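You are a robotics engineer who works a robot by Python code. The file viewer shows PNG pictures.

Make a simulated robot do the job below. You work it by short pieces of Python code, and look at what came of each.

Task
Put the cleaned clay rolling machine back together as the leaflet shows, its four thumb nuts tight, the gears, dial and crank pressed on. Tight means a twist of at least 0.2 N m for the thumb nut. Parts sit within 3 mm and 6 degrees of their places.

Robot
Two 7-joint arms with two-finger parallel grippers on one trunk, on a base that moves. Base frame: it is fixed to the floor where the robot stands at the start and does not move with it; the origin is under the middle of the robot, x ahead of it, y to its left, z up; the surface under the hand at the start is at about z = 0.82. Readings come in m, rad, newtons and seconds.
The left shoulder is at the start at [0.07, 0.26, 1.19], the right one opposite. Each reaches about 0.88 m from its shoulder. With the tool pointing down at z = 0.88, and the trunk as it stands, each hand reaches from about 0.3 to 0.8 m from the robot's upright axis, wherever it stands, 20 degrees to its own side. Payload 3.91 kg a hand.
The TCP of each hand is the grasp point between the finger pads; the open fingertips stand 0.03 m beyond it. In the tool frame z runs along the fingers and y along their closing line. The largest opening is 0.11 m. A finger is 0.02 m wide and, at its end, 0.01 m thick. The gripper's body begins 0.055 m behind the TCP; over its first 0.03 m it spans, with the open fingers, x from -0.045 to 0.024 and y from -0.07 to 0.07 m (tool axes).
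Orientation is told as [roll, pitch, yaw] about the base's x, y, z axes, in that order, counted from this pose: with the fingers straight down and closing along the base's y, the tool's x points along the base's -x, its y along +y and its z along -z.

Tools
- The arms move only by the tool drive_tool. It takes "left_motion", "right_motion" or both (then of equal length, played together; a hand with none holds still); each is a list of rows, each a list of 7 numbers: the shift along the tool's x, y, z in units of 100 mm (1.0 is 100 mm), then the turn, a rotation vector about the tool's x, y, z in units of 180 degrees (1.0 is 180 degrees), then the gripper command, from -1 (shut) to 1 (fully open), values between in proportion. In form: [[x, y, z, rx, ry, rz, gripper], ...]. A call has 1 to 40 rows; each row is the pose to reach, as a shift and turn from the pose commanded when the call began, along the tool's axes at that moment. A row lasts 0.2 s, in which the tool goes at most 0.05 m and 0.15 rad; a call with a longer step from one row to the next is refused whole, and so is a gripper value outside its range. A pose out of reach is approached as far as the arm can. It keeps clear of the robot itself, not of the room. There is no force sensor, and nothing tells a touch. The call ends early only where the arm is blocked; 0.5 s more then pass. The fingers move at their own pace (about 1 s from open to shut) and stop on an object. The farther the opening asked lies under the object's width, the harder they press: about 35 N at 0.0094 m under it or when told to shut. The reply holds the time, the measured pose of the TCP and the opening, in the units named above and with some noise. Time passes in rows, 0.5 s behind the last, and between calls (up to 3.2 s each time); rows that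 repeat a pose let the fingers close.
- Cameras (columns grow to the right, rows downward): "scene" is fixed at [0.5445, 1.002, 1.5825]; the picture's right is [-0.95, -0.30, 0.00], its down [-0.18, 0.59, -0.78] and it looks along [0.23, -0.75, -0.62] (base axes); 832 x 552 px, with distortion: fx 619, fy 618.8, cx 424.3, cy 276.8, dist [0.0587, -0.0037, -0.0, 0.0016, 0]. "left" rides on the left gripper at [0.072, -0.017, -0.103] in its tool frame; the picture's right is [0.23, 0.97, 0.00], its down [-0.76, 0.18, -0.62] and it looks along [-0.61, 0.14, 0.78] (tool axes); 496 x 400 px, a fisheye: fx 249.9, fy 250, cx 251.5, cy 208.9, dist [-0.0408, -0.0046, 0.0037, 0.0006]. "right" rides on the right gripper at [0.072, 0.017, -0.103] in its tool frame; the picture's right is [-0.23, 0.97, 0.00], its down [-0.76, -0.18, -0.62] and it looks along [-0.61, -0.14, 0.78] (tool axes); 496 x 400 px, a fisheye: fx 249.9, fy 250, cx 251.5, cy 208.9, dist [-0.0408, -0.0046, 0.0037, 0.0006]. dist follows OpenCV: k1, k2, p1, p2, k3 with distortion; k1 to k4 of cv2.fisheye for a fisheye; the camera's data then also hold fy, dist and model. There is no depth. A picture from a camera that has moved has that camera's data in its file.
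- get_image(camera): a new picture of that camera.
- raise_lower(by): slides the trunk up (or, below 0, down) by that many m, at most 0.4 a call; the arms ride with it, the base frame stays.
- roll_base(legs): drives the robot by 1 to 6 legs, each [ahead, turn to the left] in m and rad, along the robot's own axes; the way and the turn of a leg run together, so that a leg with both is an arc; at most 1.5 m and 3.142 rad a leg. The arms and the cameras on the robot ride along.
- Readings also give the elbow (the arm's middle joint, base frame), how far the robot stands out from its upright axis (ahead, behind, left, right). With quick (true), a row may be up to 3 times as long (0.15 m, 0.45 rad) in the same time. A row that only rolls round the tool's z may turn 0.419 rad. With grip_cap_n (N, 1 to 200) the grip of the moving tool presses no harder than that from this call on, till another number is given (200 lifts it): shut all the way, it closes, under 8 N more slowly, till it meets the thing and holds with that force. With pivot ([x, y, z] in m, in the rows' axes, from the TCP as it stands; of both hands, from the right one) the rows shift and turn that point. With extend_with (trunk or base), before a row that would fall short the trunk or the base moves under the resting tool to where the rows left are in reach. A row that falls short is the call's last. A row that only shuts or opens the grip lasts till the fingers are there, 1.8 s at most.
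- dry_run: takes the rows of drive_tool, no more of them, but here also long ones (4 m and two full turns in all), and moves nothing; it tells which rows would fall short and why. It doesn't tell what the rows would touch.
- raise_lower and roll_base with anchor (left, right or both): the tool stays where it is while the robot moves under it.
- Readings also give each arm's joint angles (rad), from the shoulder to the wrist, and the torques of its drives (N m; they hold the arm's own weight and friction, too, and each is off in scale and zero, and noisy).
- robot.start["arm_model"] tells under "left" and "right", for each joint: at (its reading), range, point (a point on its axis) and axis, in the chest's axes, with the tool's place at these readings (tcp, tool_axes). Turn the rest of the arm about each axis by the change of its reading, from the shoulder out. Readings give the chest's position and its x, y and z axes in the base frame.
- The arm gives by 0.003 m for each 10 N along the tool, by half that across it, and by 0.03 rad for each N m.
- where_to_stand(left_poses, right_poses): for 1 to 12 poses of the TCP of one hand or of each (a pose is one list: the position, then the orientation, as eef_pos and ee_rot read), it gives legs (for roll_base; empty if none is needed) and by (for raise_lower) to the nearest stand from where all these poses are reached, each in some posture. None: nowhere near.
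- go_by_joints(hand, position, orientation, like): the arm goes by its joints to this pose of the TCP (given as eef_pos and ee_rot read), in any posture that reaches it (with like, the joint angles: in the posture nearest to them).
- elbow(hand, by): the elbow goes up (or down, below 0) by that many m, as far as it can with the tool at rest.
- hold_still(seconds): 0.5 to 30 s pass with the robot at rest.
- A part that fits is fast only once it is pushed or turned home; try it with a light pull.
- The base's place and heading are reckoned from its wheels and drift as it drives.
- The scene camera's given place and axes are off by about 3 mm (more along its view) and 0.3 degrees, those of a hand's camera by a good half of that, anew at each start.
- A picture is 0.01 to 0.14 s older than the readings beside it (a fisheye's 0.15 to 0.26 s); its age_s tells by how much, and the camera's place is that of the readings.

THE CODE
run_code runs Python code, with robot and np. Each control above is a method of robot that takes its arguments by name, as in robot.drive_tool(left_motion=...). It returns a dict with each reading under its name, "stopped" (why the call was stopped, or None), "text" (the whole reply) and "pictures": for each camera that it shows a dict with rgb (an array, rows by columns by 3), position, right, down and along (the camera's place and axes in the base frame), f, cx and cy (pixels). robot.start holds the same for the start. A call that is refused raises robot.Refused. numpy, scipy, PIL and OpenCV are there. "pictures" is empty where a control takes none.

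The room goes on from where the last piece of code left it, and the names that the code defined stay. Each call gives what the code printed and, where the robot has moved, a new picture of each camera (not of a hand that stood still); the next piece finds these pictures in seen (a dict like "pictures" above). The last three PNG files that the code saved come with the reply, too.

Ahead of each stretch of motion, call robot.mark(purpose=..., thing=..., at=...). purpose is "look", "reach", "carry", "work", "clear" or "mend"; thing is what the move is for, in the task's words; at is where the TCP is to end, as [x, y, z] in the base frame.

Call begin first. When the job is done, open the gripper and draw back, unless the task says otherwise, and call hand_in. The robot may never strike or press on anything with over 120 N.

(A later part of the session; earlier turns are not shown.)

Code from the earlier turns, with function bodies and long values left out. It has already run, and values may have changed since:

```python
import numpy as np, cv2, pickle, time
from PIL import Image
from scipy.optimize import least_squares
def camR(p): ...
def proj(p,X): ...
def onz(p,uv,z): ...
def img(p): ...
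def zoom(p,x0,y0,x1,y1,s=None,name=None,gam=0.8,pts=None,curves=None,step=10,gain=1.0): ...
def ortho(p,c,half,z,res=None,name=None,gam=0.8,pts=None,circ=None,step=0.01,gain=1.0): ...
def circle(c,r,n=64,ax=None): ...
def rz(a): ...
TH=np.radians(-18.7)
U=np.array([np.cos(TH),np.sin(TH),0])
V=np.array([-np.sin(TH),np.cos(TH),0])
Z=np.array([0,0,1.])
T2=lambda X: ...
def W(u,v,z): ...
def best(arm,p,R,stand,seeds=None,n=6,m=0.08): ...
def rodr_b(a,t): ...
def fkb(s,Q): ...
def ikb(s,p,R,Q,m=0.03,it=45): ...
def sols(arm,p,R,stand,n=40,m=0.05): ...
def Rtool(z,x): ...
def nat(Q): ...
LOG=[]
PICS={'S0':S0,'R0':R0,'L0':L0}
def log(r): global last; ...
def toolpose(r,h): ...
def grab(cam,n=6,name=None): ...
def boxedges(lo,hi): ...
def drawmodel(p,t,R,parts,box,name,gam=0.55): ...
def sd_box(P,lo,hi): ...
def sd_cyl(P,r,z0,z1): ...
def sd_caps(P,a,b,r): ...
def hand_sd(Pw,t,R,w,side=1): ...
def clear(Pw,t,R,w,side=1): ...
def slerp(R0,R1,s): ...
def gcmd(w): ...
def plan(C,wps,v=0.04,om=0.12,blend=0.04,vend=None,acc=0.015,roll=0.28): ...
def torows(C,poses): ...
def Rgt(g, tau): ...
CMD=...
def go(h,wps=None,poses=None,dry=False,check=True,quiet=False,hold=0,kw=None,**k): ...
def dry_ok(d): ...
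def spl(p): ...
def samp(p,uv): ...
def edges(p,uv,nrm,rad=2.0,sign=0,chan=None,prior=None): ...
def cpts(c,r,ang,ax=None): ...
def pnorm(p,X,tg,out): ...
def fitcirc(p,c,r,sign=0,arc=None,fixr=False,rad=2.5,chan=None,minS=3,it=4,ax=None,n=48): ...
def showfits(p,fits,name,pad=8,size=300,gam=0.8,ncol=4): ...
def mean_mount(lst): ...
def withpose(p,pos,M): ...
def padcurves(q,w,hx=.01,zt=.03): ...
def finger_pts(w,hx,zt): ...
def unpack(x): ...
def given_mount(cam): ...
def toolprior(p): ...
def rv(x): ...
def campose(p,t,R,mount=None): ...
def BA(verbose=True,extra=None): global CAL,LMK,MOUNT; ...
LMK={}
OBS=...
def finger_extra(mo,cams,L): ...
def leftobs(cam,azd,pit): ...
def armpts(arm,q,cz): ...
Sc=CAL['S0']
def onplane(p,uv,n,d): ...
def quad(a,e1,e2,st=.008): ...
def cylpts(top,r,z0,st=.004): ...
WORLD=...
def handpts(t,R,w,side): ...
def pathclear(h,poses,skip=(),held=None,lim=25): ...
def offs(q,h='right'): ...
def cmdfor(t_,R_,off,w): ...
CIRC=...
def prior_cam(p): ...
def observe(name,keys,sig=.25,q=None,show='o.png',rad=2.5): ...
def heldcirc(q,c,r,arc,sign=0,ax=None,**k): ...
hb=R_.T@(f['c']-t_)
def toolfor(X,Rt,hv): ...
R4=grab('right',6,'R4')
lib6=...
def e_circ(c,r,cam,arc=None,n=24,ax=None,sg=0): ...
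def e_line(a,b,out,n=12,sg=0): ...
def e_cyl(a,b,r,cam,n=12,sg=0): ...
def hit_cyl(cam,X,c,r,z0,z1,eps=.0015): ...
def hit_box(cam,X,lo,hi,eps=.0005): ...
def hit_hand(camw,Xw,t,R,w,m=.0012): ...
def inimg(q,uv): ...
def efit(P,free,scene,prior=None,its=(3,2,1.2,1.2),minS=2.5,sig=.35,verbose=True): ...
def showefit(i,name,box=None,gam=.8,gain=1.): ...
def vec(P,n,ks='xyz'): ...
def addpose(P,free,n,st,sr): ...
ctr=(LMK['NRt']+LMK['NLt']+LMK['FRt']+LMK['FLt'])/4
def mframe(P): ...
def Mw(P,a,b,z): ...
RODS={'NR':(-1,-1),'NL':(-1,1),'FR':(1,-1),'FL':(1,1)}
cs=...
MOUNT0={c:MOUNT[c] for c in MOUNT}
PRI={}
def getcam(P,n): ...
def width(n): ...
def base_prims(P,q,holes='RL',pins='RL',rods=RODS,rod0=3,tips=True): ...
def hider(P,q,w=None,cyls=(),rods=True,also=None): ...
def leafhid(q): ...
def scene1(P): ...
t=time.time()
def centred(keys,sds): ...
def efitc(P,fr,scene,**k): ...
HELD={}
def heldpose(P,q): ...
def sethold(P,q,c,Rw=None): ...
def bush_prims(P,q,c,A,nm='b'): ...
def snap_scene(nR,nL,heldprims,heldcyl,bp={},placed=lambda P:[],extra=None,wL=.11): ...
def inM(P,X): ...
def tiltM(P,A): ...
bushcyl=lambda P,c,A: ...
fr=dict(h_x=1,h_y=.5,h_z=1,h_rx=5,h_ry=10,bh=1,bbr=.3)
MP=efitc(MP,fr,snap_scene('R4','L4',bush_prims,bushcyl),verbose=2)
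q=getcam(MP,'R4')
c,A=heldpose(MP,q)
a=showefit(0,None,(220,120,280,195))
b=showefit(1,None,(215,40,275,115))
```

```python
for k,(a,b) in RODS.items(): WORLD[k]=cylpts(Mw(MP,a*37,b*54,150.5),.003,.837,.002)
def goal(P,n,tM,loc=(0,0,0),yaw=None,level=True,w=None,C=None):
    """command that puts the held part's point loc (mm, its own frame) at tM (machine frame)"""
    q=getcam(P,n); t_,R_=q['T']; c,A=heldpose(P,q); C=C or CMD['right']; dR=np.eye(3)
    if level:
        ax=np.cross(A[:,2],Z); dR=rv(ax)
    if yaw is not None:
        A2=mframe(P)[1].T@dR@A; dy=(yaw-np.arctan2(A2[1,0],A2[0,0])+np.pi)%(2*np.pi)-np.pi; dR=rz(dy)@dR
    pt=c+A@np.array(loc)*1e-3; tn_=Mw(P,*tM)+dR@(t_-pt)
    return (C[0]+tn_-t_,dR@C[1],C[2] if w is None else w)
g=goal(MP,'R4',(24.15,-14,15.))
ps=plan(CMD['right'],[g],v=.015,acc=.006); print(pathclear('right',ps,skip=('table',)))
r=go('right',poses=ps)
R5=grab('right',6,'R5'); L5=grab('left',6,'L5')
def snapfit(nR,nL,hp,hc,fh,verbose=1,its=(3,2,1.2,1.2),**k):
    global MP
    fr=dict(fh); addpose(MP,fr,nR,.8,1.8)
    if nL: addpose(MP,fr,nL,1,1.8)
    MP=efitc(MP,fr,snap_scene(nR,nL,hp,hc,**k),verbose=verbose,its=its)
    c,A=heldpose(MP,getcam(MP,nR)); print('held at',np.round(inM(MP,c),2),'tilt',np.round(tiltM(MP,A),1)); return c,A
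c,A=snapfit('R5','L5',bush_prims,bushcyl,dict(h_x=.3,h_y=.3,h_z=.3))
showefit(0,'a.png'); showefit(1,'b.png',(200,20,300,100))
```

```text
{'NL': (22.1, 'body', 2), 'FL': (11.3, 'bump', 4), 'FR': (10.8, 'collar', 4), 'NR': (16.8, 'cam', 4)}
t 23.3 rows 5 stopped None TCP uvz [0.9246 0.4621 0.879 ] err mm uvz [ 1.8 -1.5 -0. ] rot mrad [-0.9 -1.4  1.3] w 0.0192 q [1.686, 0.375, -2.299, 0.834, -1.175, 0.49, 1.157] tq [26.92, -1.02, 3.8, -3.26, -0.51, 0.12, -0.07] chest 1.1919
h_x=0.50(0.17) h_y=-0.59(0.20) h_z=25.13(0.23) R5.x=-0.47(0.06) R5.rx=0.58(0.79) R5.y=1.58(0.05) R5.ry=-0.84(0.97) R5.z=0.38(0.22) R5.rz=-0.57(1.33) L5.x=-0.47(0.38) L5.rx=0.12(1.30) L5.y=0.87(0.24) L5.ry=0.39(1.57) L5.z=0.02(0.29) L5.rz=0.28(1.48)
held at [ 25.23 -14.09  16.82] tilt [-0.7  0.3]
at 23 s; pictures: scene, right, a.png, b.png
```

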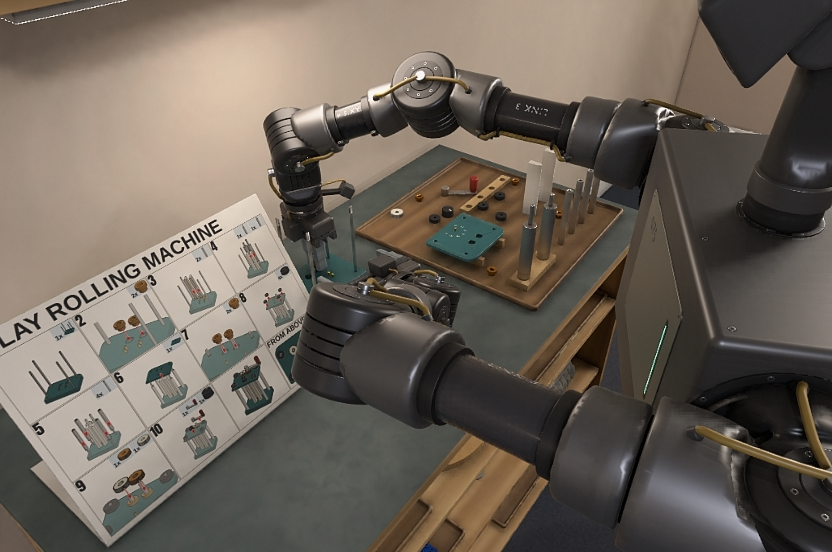

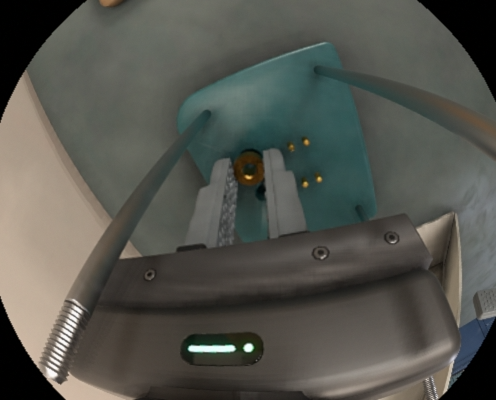

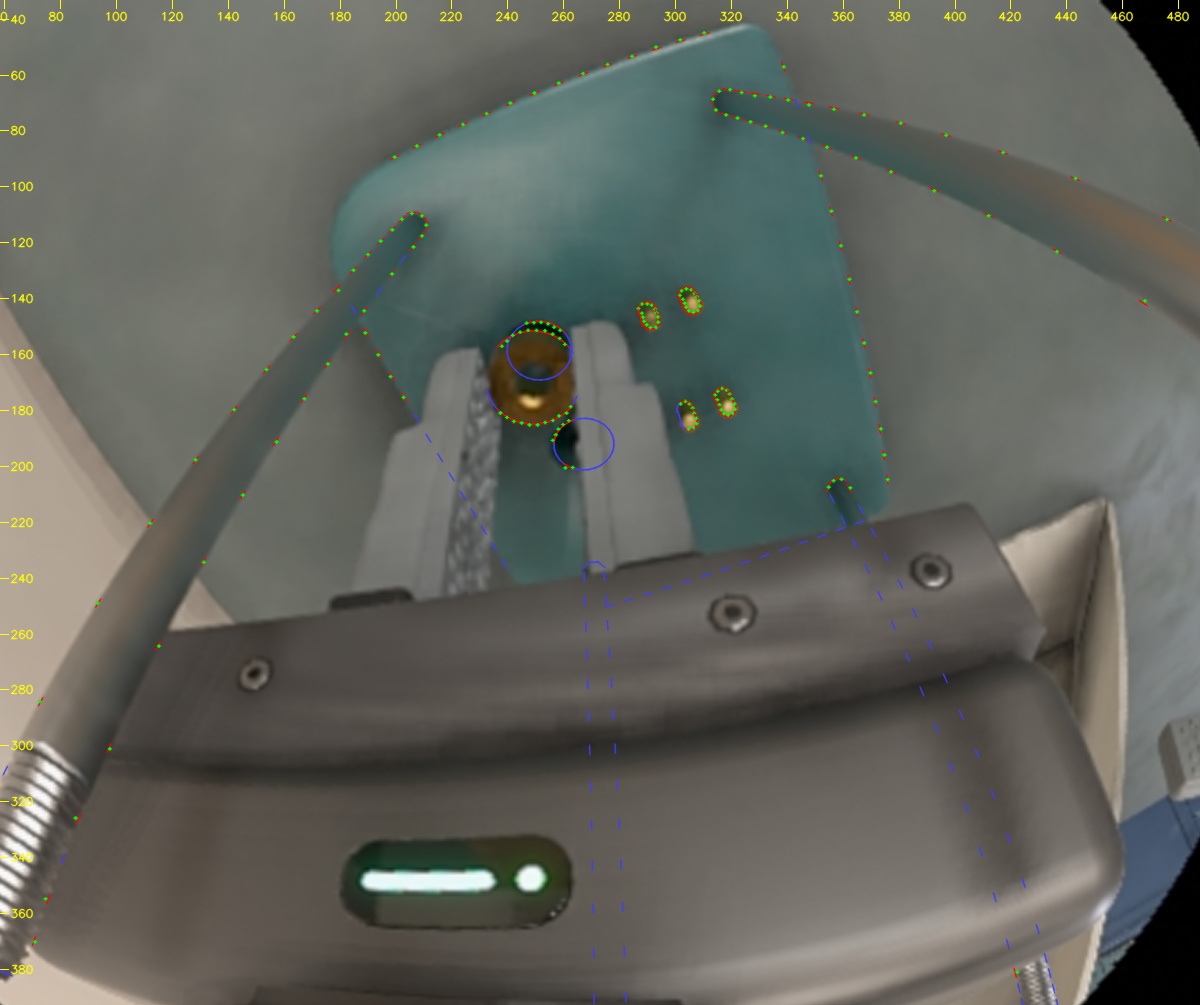

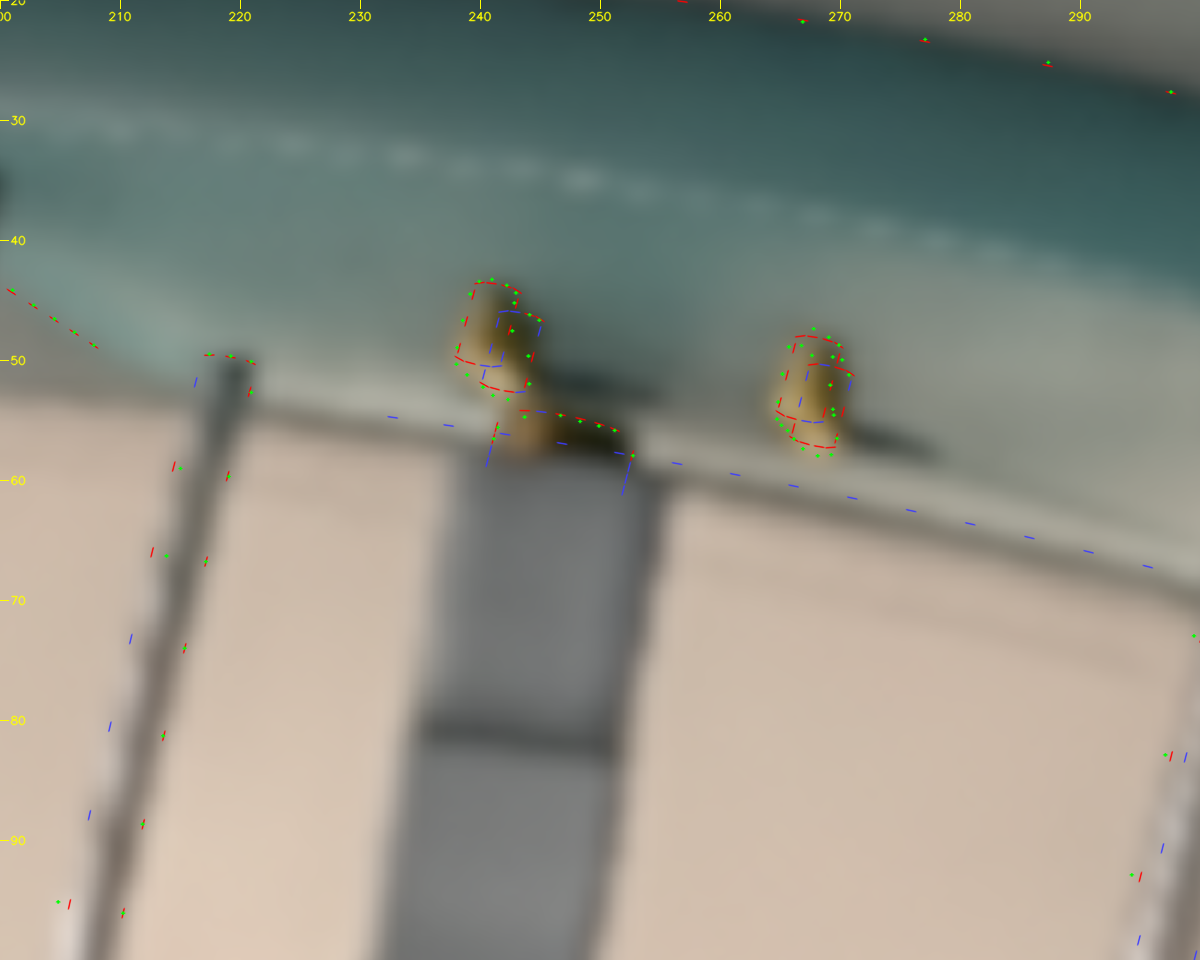

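```python
R5b=grab('right',4,'R5b'); print(R5b['position'],R5['position'])
c,A=snapfit('R5b',None,bush_prims,bushcyl,dict(h_x=.01))
zoom(R5b,30,280,110,395,name='a.png')
```

```text
[0.9756 0.095  0.9882] [0.9756 0.095  0.9882]
h_x=0.50(0.01) R5b.x=-0.44(0.06) R5b.rx=0.99(0.80) R5b.y=1.54(0.06) R5b.ry=-0.69(0.96) R5b.z=0.29(0.24) R5b.rz=-0.64(1.34)
held at [ 25.22 -14.08  16.72] tilt [-0.4 -0.1]
at 23 s; pictures: a.png
```

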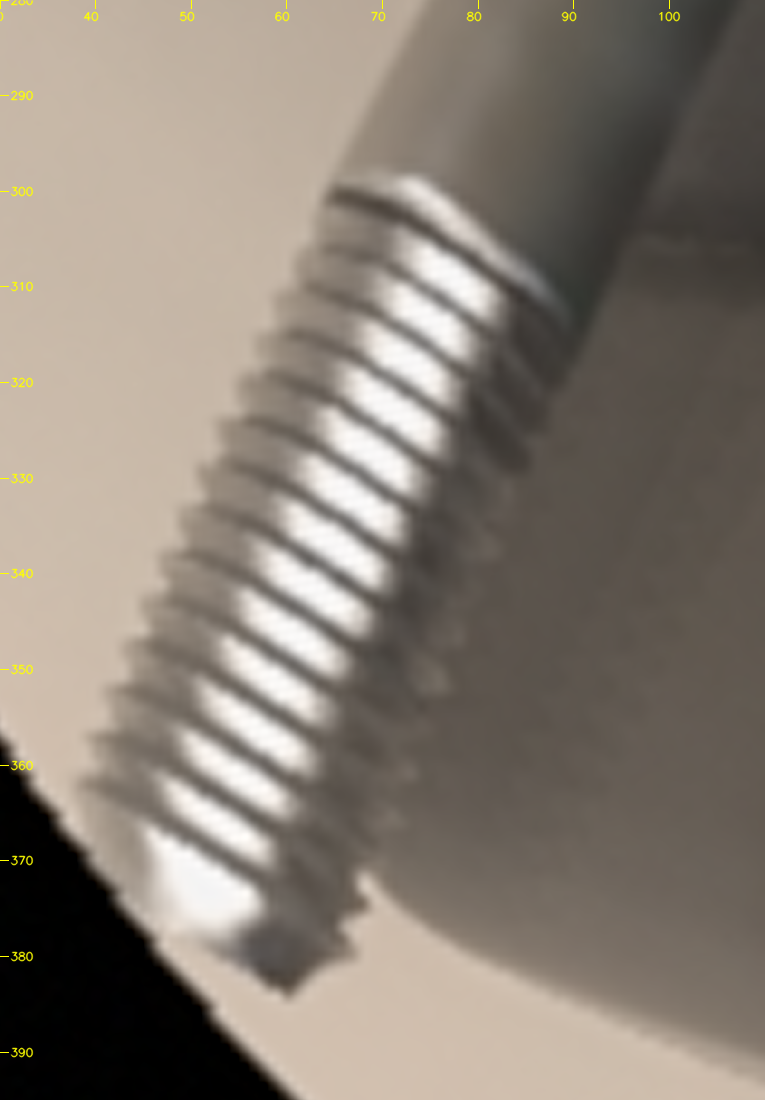

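```python
g1=goal(MP,'R5',(24.15,-14,14.5),level=False); g2=goal(MP,'R5',(24.15,-14,6.6),level=False)
def seq(a,b,n): return [(a[0]+(b[0]-a[0])*s,slerp(a[1],b[1],s),b[2]) for s in np.arange(1,n+1)/n]
r=go('right',poses=[g1]+seq(g1,g2,4))
R6=grab('right',6,'R6'); L6=grab('left',6,'L6')
c,A=snapfit('R6',None,bush_prims,bushcyl,dict(h_x=.5,h_y=.3,h_z=1))
showefit(0,'a.png',(200,120,330,220)); zoom(L6,200,20,300,100,name='b.png')
```

```text
t 24.6 rows 5 stopped None TCP uvz [0.9246 0.4632 0.8695] err mm uvz [ 2.9 -0.5  0.7] rot mrad [-2.3 -3.2  0.5] w 0.0192 q [1.669, 0.375, -2.292, 0.834, -1.164, 0.475, 1.164] tq [24.88, -1.22, 3.58, -2.72, -0.88, 0.52, -0.12] chest 1.1903
h_x=0.50(0.35) h_y=-0.60(0.21) h_z=24.91(0.60) R6.x=-1.60(0.06) R6.rx=1.06(0.76) R6.y=0.33(0.06) R6.ry=-2.02(1.02) R6.z=2.20(0.27) R6.rz=0.06(1.41)
held at [ 24.3  -14.09   9.39] tilt [-3.6 -0.6]
at 25 s; pictures: scene, right, a.png, b.png
```

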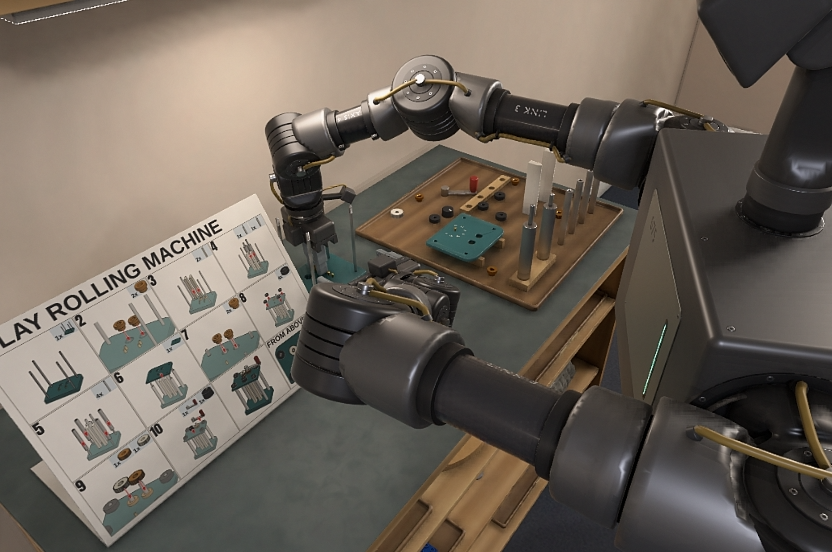

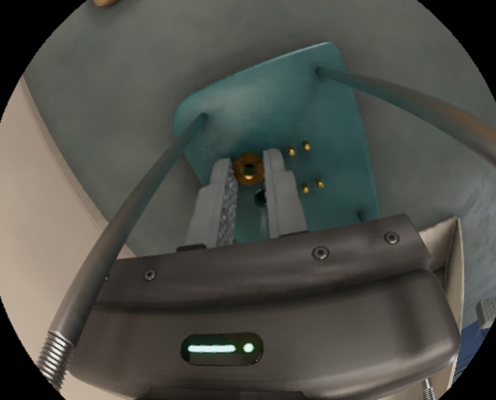

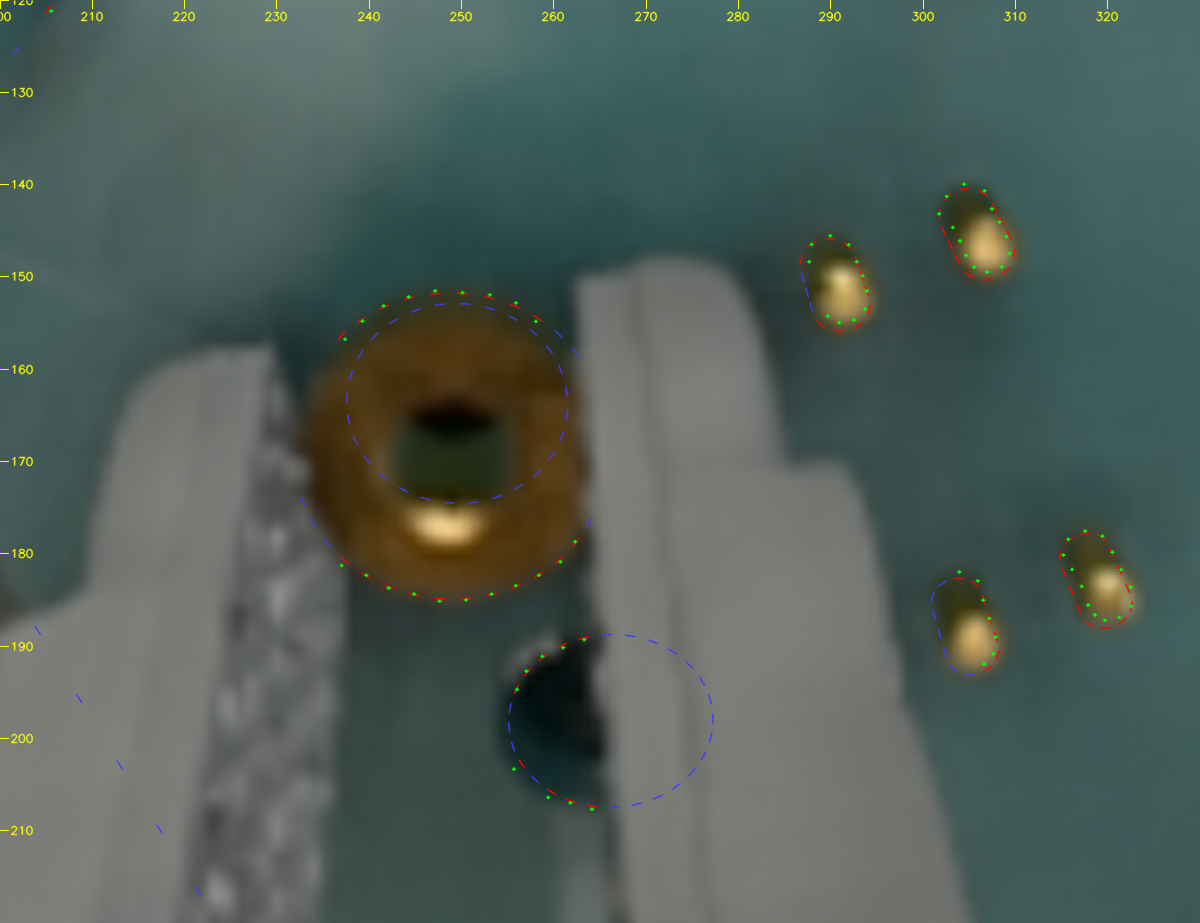

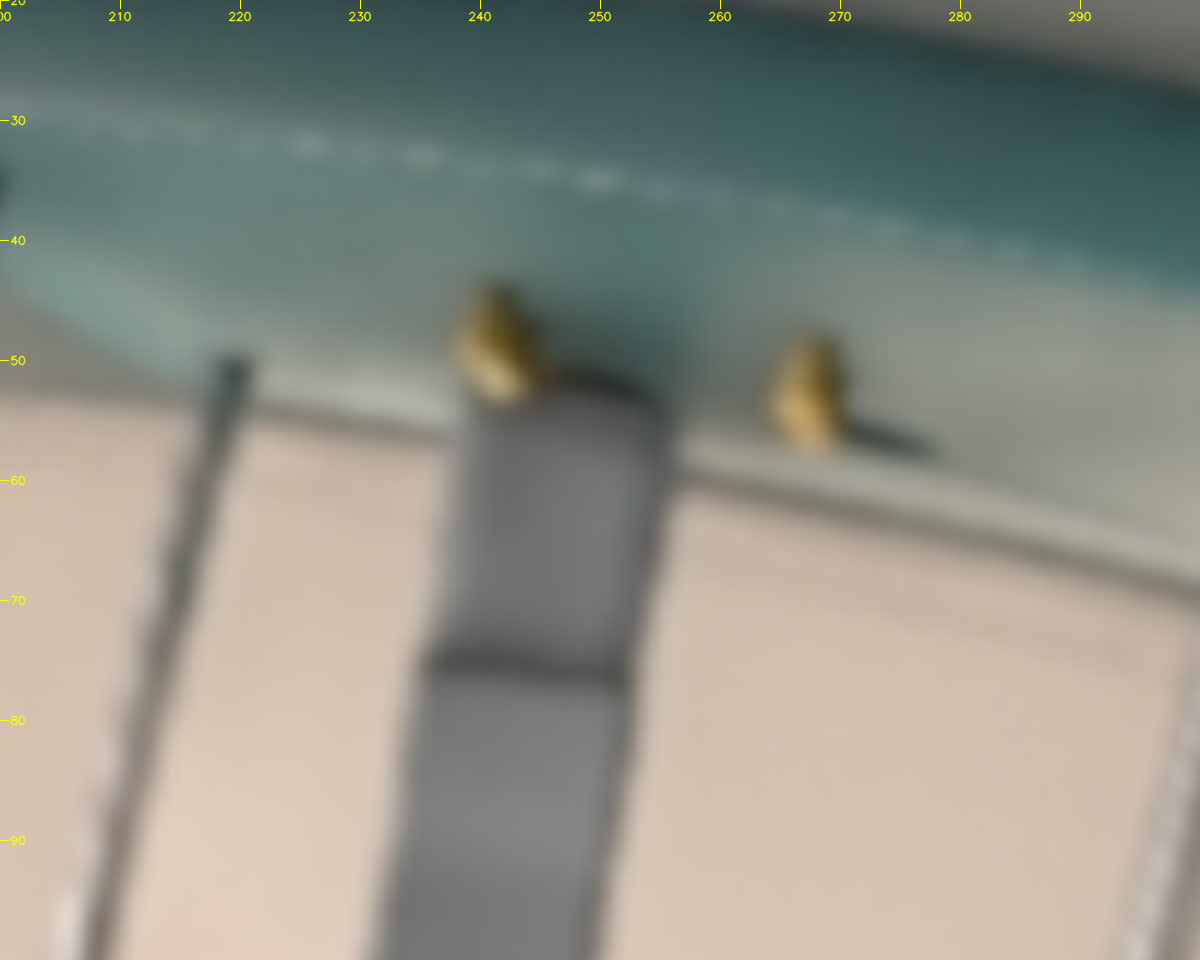

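```python
C=CMD['right']; g=(C[0]+U*.0006-Z*.003,C[1],0.)
robot.mark(purpose='work',thing='first bush, into its seat',at=[float(x) for x in g[0]])
r=go('right',poses=seq(C,g,3))
R7=grab('right',6,'R7'); L7=grab('left',6,'L7')
c,A=snapfit('R7',None,bush_prims,bushcyl,dict(h_x=.5,h_y=.3,h_z=1))
showefit(0,'a.png',(200,120,330,220)); zoom(L7,200,20,300,100,name='b.png')
```

```text
t 25.4 rows 3 stopped None TCP uvz [0.9242 0.4636 0.8697] err mm uvz [ 1.8 -0.1  3.9] rot mrad [-0.6 -4.5 -0.4] w 0.0192 q [1.663, 0.374, -2.292, 0.826, -1.161, 0.476, 1.162] tq [21.22, -1.81, 3.33, -1.87, -0.61, 0.59, -0.11] chest 1.1928
h_x=0.60(0.34) h_y=-0.58(0.19) h_z=24.86(0.60) R7.x=-1.09(0.06) R7.rx=1.13(0.82) R7.y=-0.07(0.06) R7.ry=-1.74(1.01) R7.z=0.04(0.24) R7.rz=-0.44(1.36)
held at [ 24.37 -14.23   6.99] tilt [-4.2 -1.4]
at 26 s; pictures: scene, a.png, b.png
```

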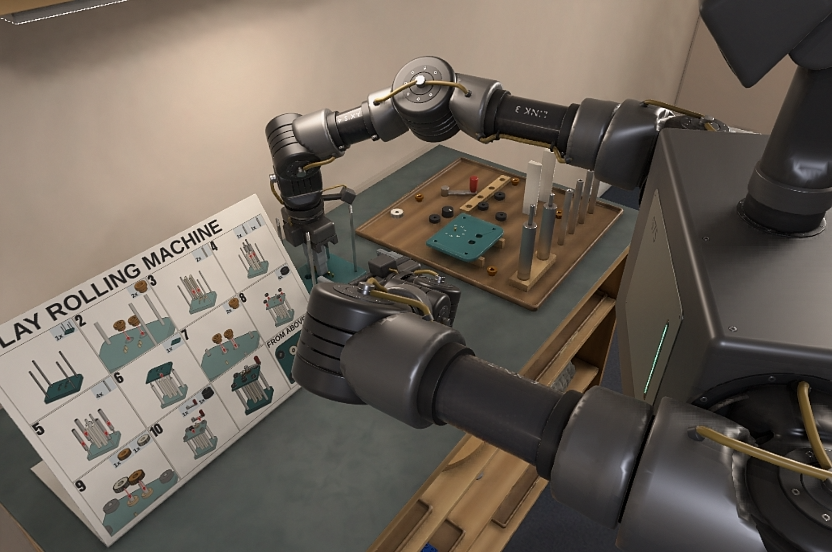

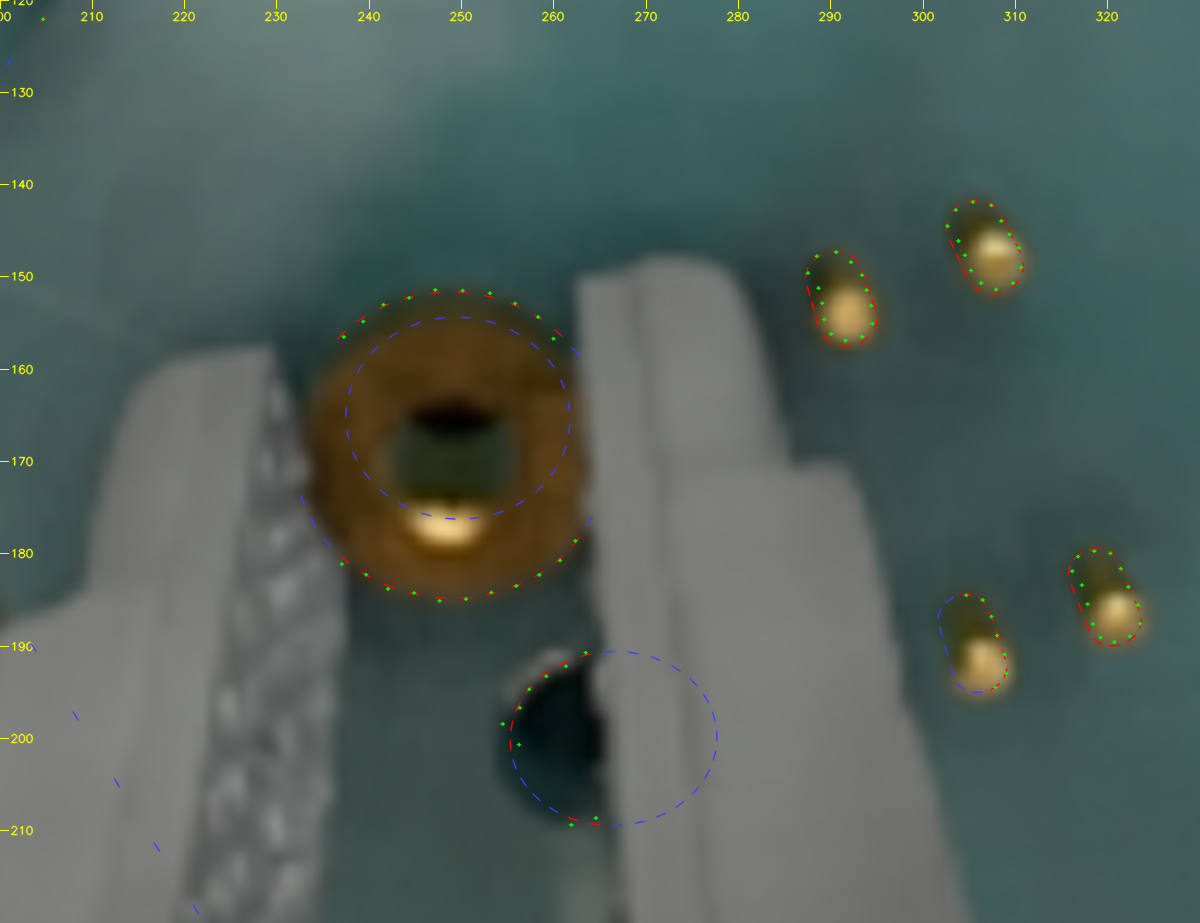

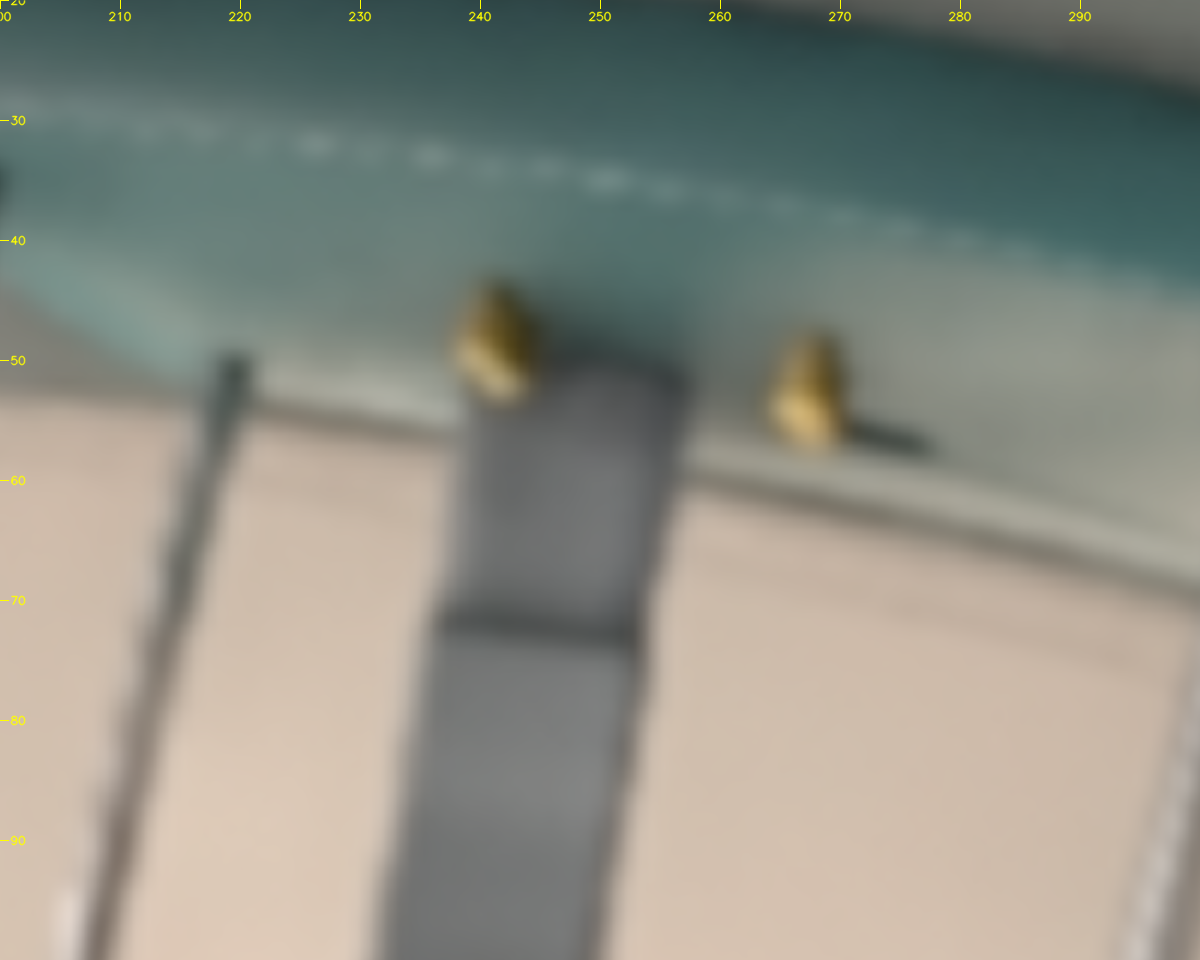

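```python
C=CMD['right']; g=(C[0]-Z*.0035,C[1],0.)
r=go('right',poses=seq(C,g,3))
R8=grab('right',6,'R8'); L8=grab('left',6,'L8')
c,A=snapfit('R8',None,bush_prims,bushcyl,dict(h_x=.5,h_y=.3,h_z=1))
showefit(0,'a.png',(200,120,330,220)); zoom(L8,200,20,300,100,name='b.png')
```

```text
t 26.2 rows 3 stopped None TCP uvz [0.9242 0.4635 0.8696] err mm uvz [ 1.9 -0.2  7.3] rot mrad [ 2.6 -4.2 -0.5] w 0.0192 q [1.66, 0.372, -2.293, 0.817, -1.159, 0.483, 1.157] tq [18.03, -1.59, 2.32, -1.11, -0.54, 0.54, -0.12] chest 1.1918
h_x=0.71(0.34) h_y=-0.60(0.19) h_z=24.73(0.60) R8.x=-0.85(0.06) R8.rx=0.27(0.81) R8.y=0.21(0.06) R8.ry=-1.20(0.99) R8.z=0.17(0.24) R8.rz=-0.60(1.38)
held at [ 24.38 -14.33   7.02] tilt [-3.2 -4. ]
at 26 s; pictures: scene, a.png, b.png
```

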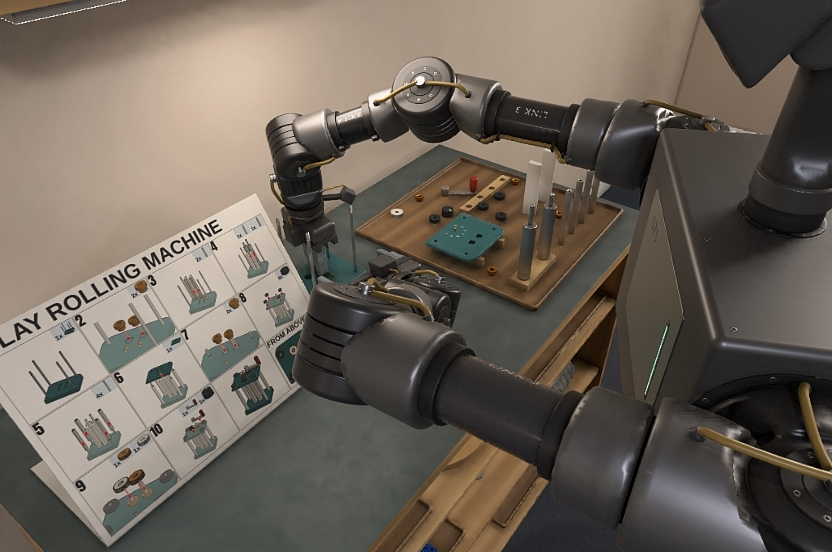

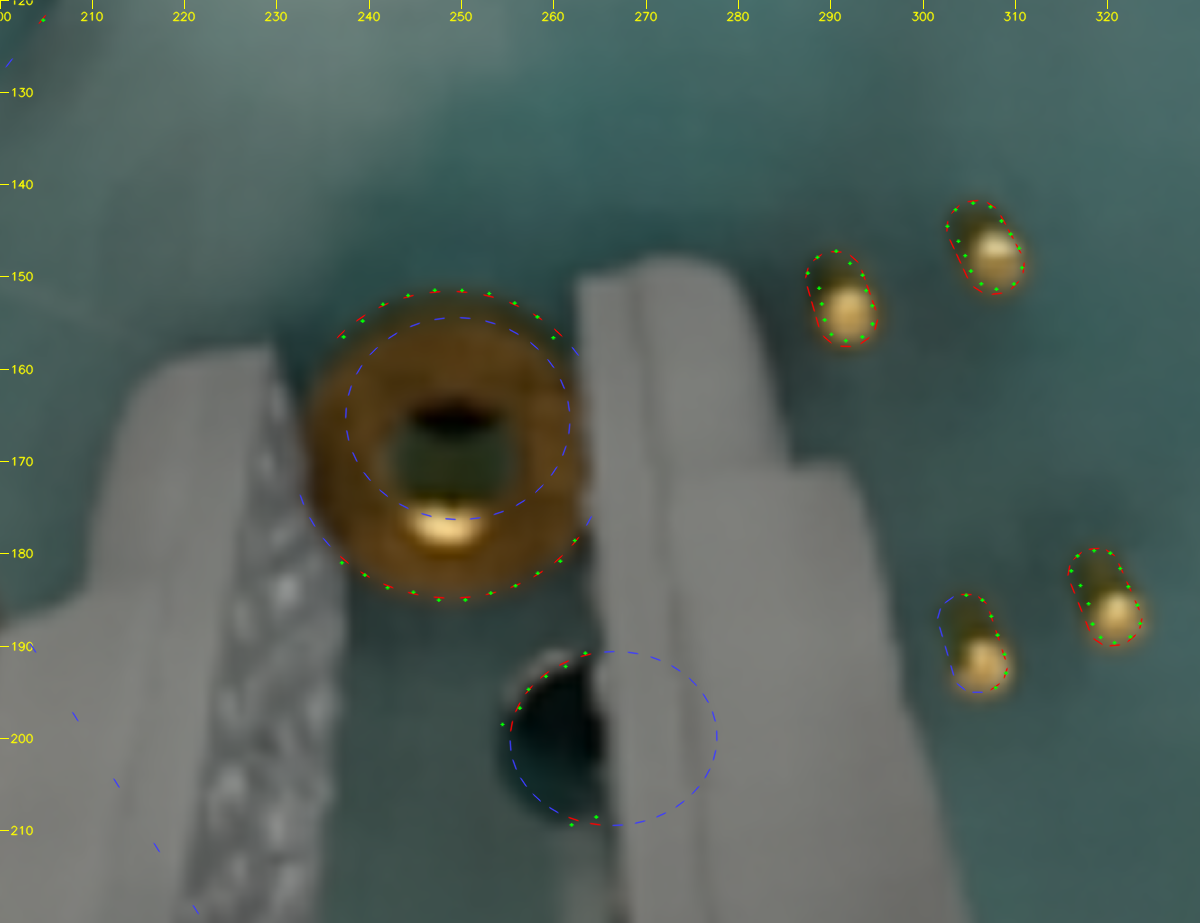

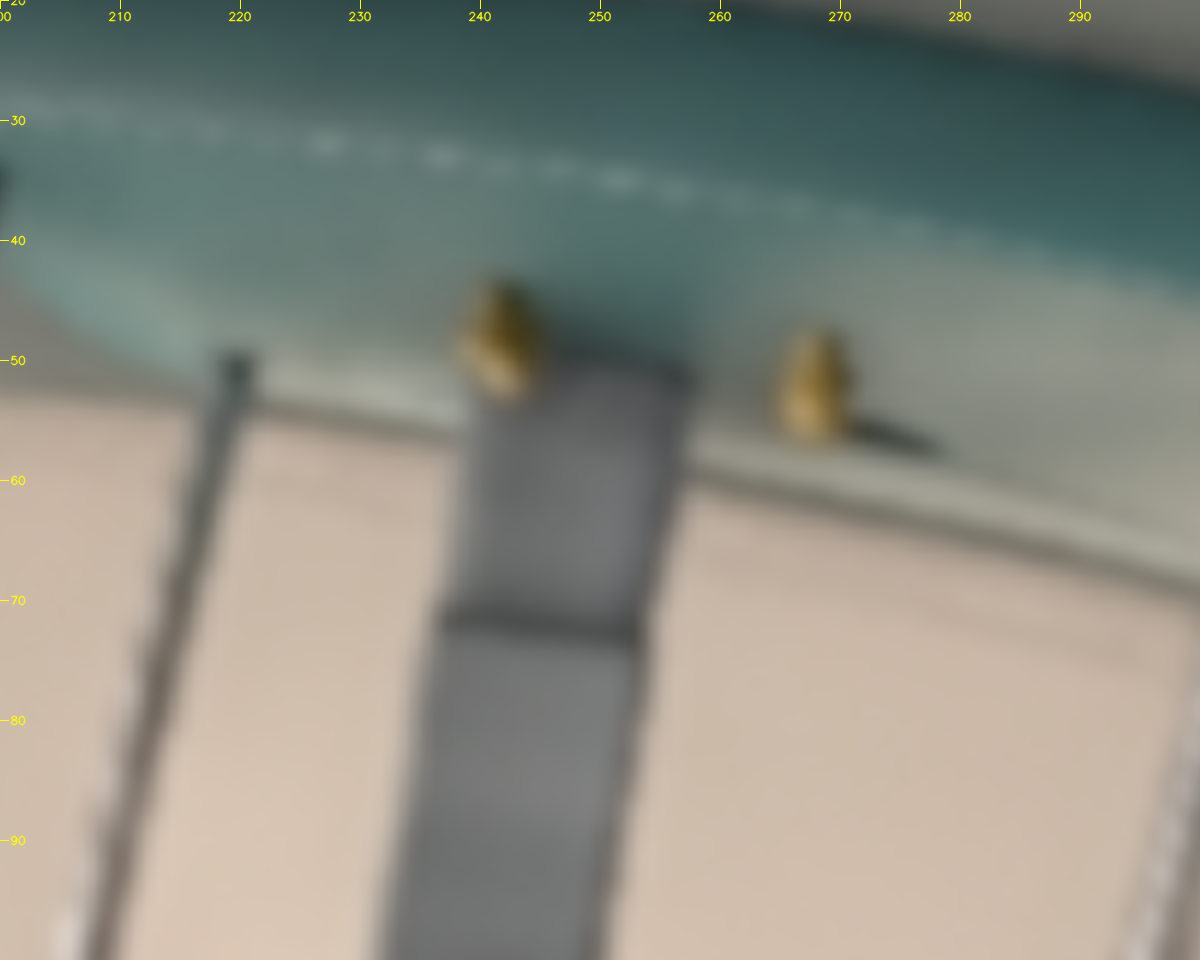

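```python
C=CMD['right']; a=(C[0]+Z*.0068+U*.001,C[1],0.); b=(a[0],a[1],0.028)
robot.mark(purpose='clear',thing='first bush',at=[float(a[0][0]),float(a[0][1]),1.06])
r=go('right',poses=seq(C,a,2)+[b])
RB2=Rgt(78,9); C=CMD['right']; tip=LMK['bushD']+Z*.035
g=(tip-RB2[:,2]*.03,RB2,0.036)
wps=[(np.r_[C[0][:2],1.055],C[1],.028),(W(.925,.30,1.055),slerp(C[1],RB2,.5),.036),g]
ps=plan(C,wps,blend=[.035,.1]); print(pathclear('right',ps,skip=('table',)))
robot.mark(purpose='reach',thing='second bush',at=[float(x) for x in g[0]-Z*.038])
r=go('right',poses=ps,hold=1)
R9=grab('right',6,'R9'); L9=grab('left',6,'L9')
zoom(L9,200,20,300,100,name='b.png')
```

```text
t 27.1 rows 3 stopped None TCP uvz [0.9244 0.4633 0.8702] err mm uvz [ 1.1 -0.4  1.1] rot mrad [0.9 2.3 0. ] w 0.0279 q [1.663, 0.37, -2.293, 0.815, -1.166, 0.489, 1.152] tq [26.76, -1.54, 3.66, -3.29, -0.48, 0.02, -0.01] chest 1.1914
{'NR': (16.1, 'cam', 0), 'NL': (22.4, 'body', 1), 'FL': (11.0, 'bump', 0), 'FR': (10.8, 'collar', 0)}
t 31.2 rows 18 stopped None TCP uvz [0.9306 0.1118 0.9005] err mm uvz [ 1.2 -1.5  0.3] rot mrad [-2.6  2.6  3.3] w 0.0361 q [1.698, 0.929, -2.391, 0.552, -1.14, 0.784, 0.407] tq [18.43, -2.64, 2.8, -3.85, -0.06, 0.18, -0.09] chest 1.1879
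at 31 s; pictures: scene, right, b.png
```

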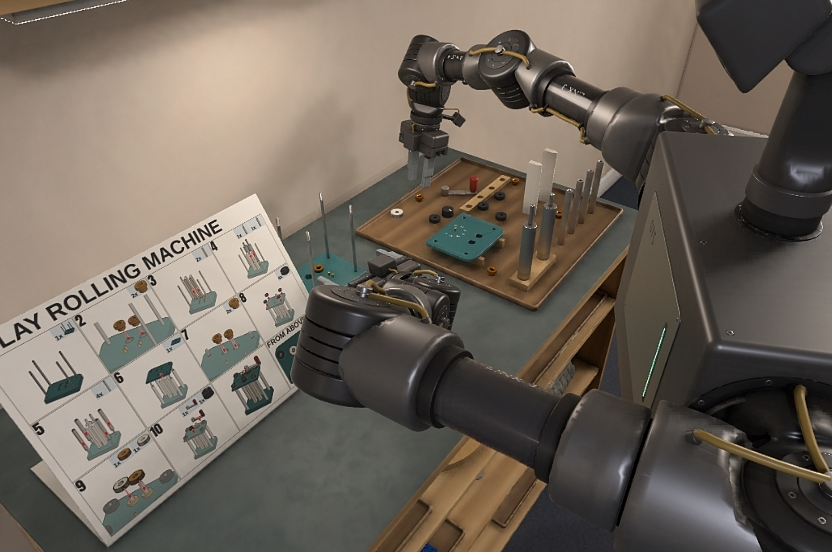

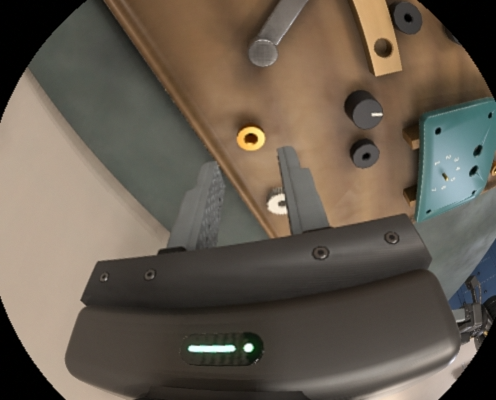

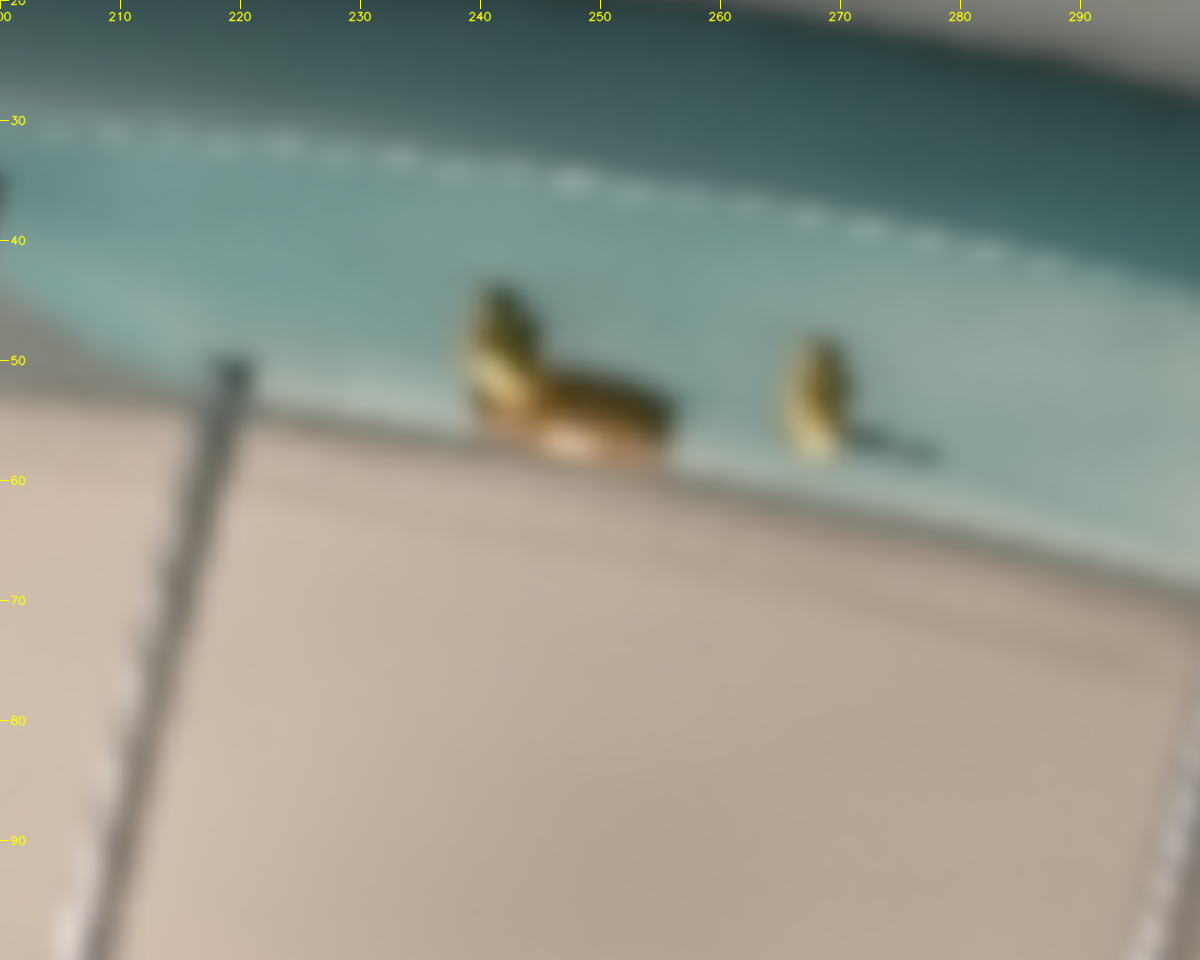

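```python
MP.update(b1a=24.15,b1b=-14.,b1z=5.)
def sbush(P,q,nm):
    c=Mw(P,P[nm+'a'],P[nm+'b'],P[nm+'z']); cam=q['position']
    return {nm+'top':e_circ(c,P['bfr']*1e-3,cam,[-70,70],40),nm+'fl':e_circ(c-Z*P['bft']*1e-3,P['bfr']*1e-3,cam,[110,250] if q['cam']=='right' else [150,250],40)}
def sc(P):
    q=getcam(P,'L9'); pr=base_prims(P,q,holes=''); pr.update(sbush(P,q,'b1')); return [(q,pr,hider(P,q,.11))]
fr=dict(b1z=2,b1b=.3); addpose(MP,fr,'L9',1,1.8); MP=efitc(MP,fr,sc); showefit(0,'b.png',(225,35,285,75))
# landmark fit on the tray
OBS+=[('R4',k,proj(getcam(MP,'R4'),Mw(MP,*v)),.2) for k,v in dict(hR=(24.15,-14,0),hL=(24.15,14,0),NRt=(-37,-54,150),FRt=(37,-54,150),NRf=(-37,-54,0),FRf=(37,-54,0),NLf=(-37,54,0)).items()]
CIRC.update(nut2=(.0039,1),nut1=(.0039,1),nut3=(.0039,1))
observe('R9',['nut4','nut2','c4','c3','h1','h2','bushD'])
x,ix,sd=BA(1,finger_extra); q=CAL['R9']
f=fitcirc(q,LMK['bushD'],.01,-1,arc=[-100,100,150,210]); print(T2(f['c']),f['r'],f['rms'],T2(LMK['bushD']),T2(LMK['bushC']))
ortho(q,W(.93,.118,0),.05,.8335,name='a.png')
for uv in [(182,120),(186,117),(192,114),(214,160)]: print(T2(onz(q,uv,.8335)))
zoom(q,150,80,310,220,name='o.png')
```

```text
b1z=5.24(0.27) b1b=-14.00(0.30) L9.x=0.02(0.37) L9.rx=-0.67(1.28) L9.y=-0.14(0.23) L9.ry=0.30(1.57) L9.z=-0.37(0.28) L9.rz=-0.04(1.50)
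nut4 d px [ 0.35 -1.1 ] r 3.69 rms 0.14 46
nut2 d px [ 0.78 -2.22] r 3.33 rms 0.08 48
c4 d px [ 1.04 -0.98] r 3.01 rms 0.11 48
c3 d px [ 1.18 -1.7 ] r 3.37 rms 0.07 48
h1 d px [ 1.27 -1.28] r 7.06 rms 0.25 48
h2 d px [ 1.12 -0.73] r 7.15 rms 0.25 48
bushD d px [-0.   -0.95] r 5.0 rms 0.12 41
cost 85.72481490242536 dof 460
right [ 0.85  0.11 -1.21 -2.13  2.46  2.72] +- [0.27 0.21 0.45 1.2  1.35 1.18]
left [ 1.19  0.65 -2.31  0.2   0.77  3.97] +- [0.8  0.78 0.97 1.9  1.92 1.76]
scene [ 3.17 -4.23 -0.34  2.68 -2.02  3.92] +- [2.43 2.14 2.33 1.84 2.01 1.88]
odo [-4.55  2.48  2.43] +- [0.93 0.83 2.32]
L0 rms 0.24 [ 0.1  0.2  0.1  0.  -0.3  0.7] []
L2 rms 0.58 [-0.2  0.  -0.2 -0.1  0.3 -0. ] []
R0 rms 0.18 [-0.2 -0.1 -0.1 -0.6  0.   0.2] []
R1 rms 0.19 [ 0.  -0.2 -0.1  0.1 -0.3 -0. ] []
R2 rms 0.09 [-0.4 -0.8 -0.  -0.3  0.4  1.1] []
R3 rms 0.06 [-0.1 -0.1  0.4 -0.   0.2 -0.2] []
R4 rms 0.04 [ 0.4  0.5  0.1  0.7 -0.2 -0.3] []
R9 rms 0.11 [ 0.4  0.6 -0.2  0.1 -0.3 -1.2] []
S0 rms 0.21  []
[0.9302 0.1175 0.8358] 0.0101991562549089 0.06819573312965002 [0.9302 0.1175 0.8358] [0.8769 0.2518 0.8371]
[0.9673 0.0815 0.8335]
[0.9634 0.081  0.8335]
[0.9583 0.0811 0.8335]
[0.9647 0.1238 0.8335]
at 31 s; pictures: b.png, a.png, o.png
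```

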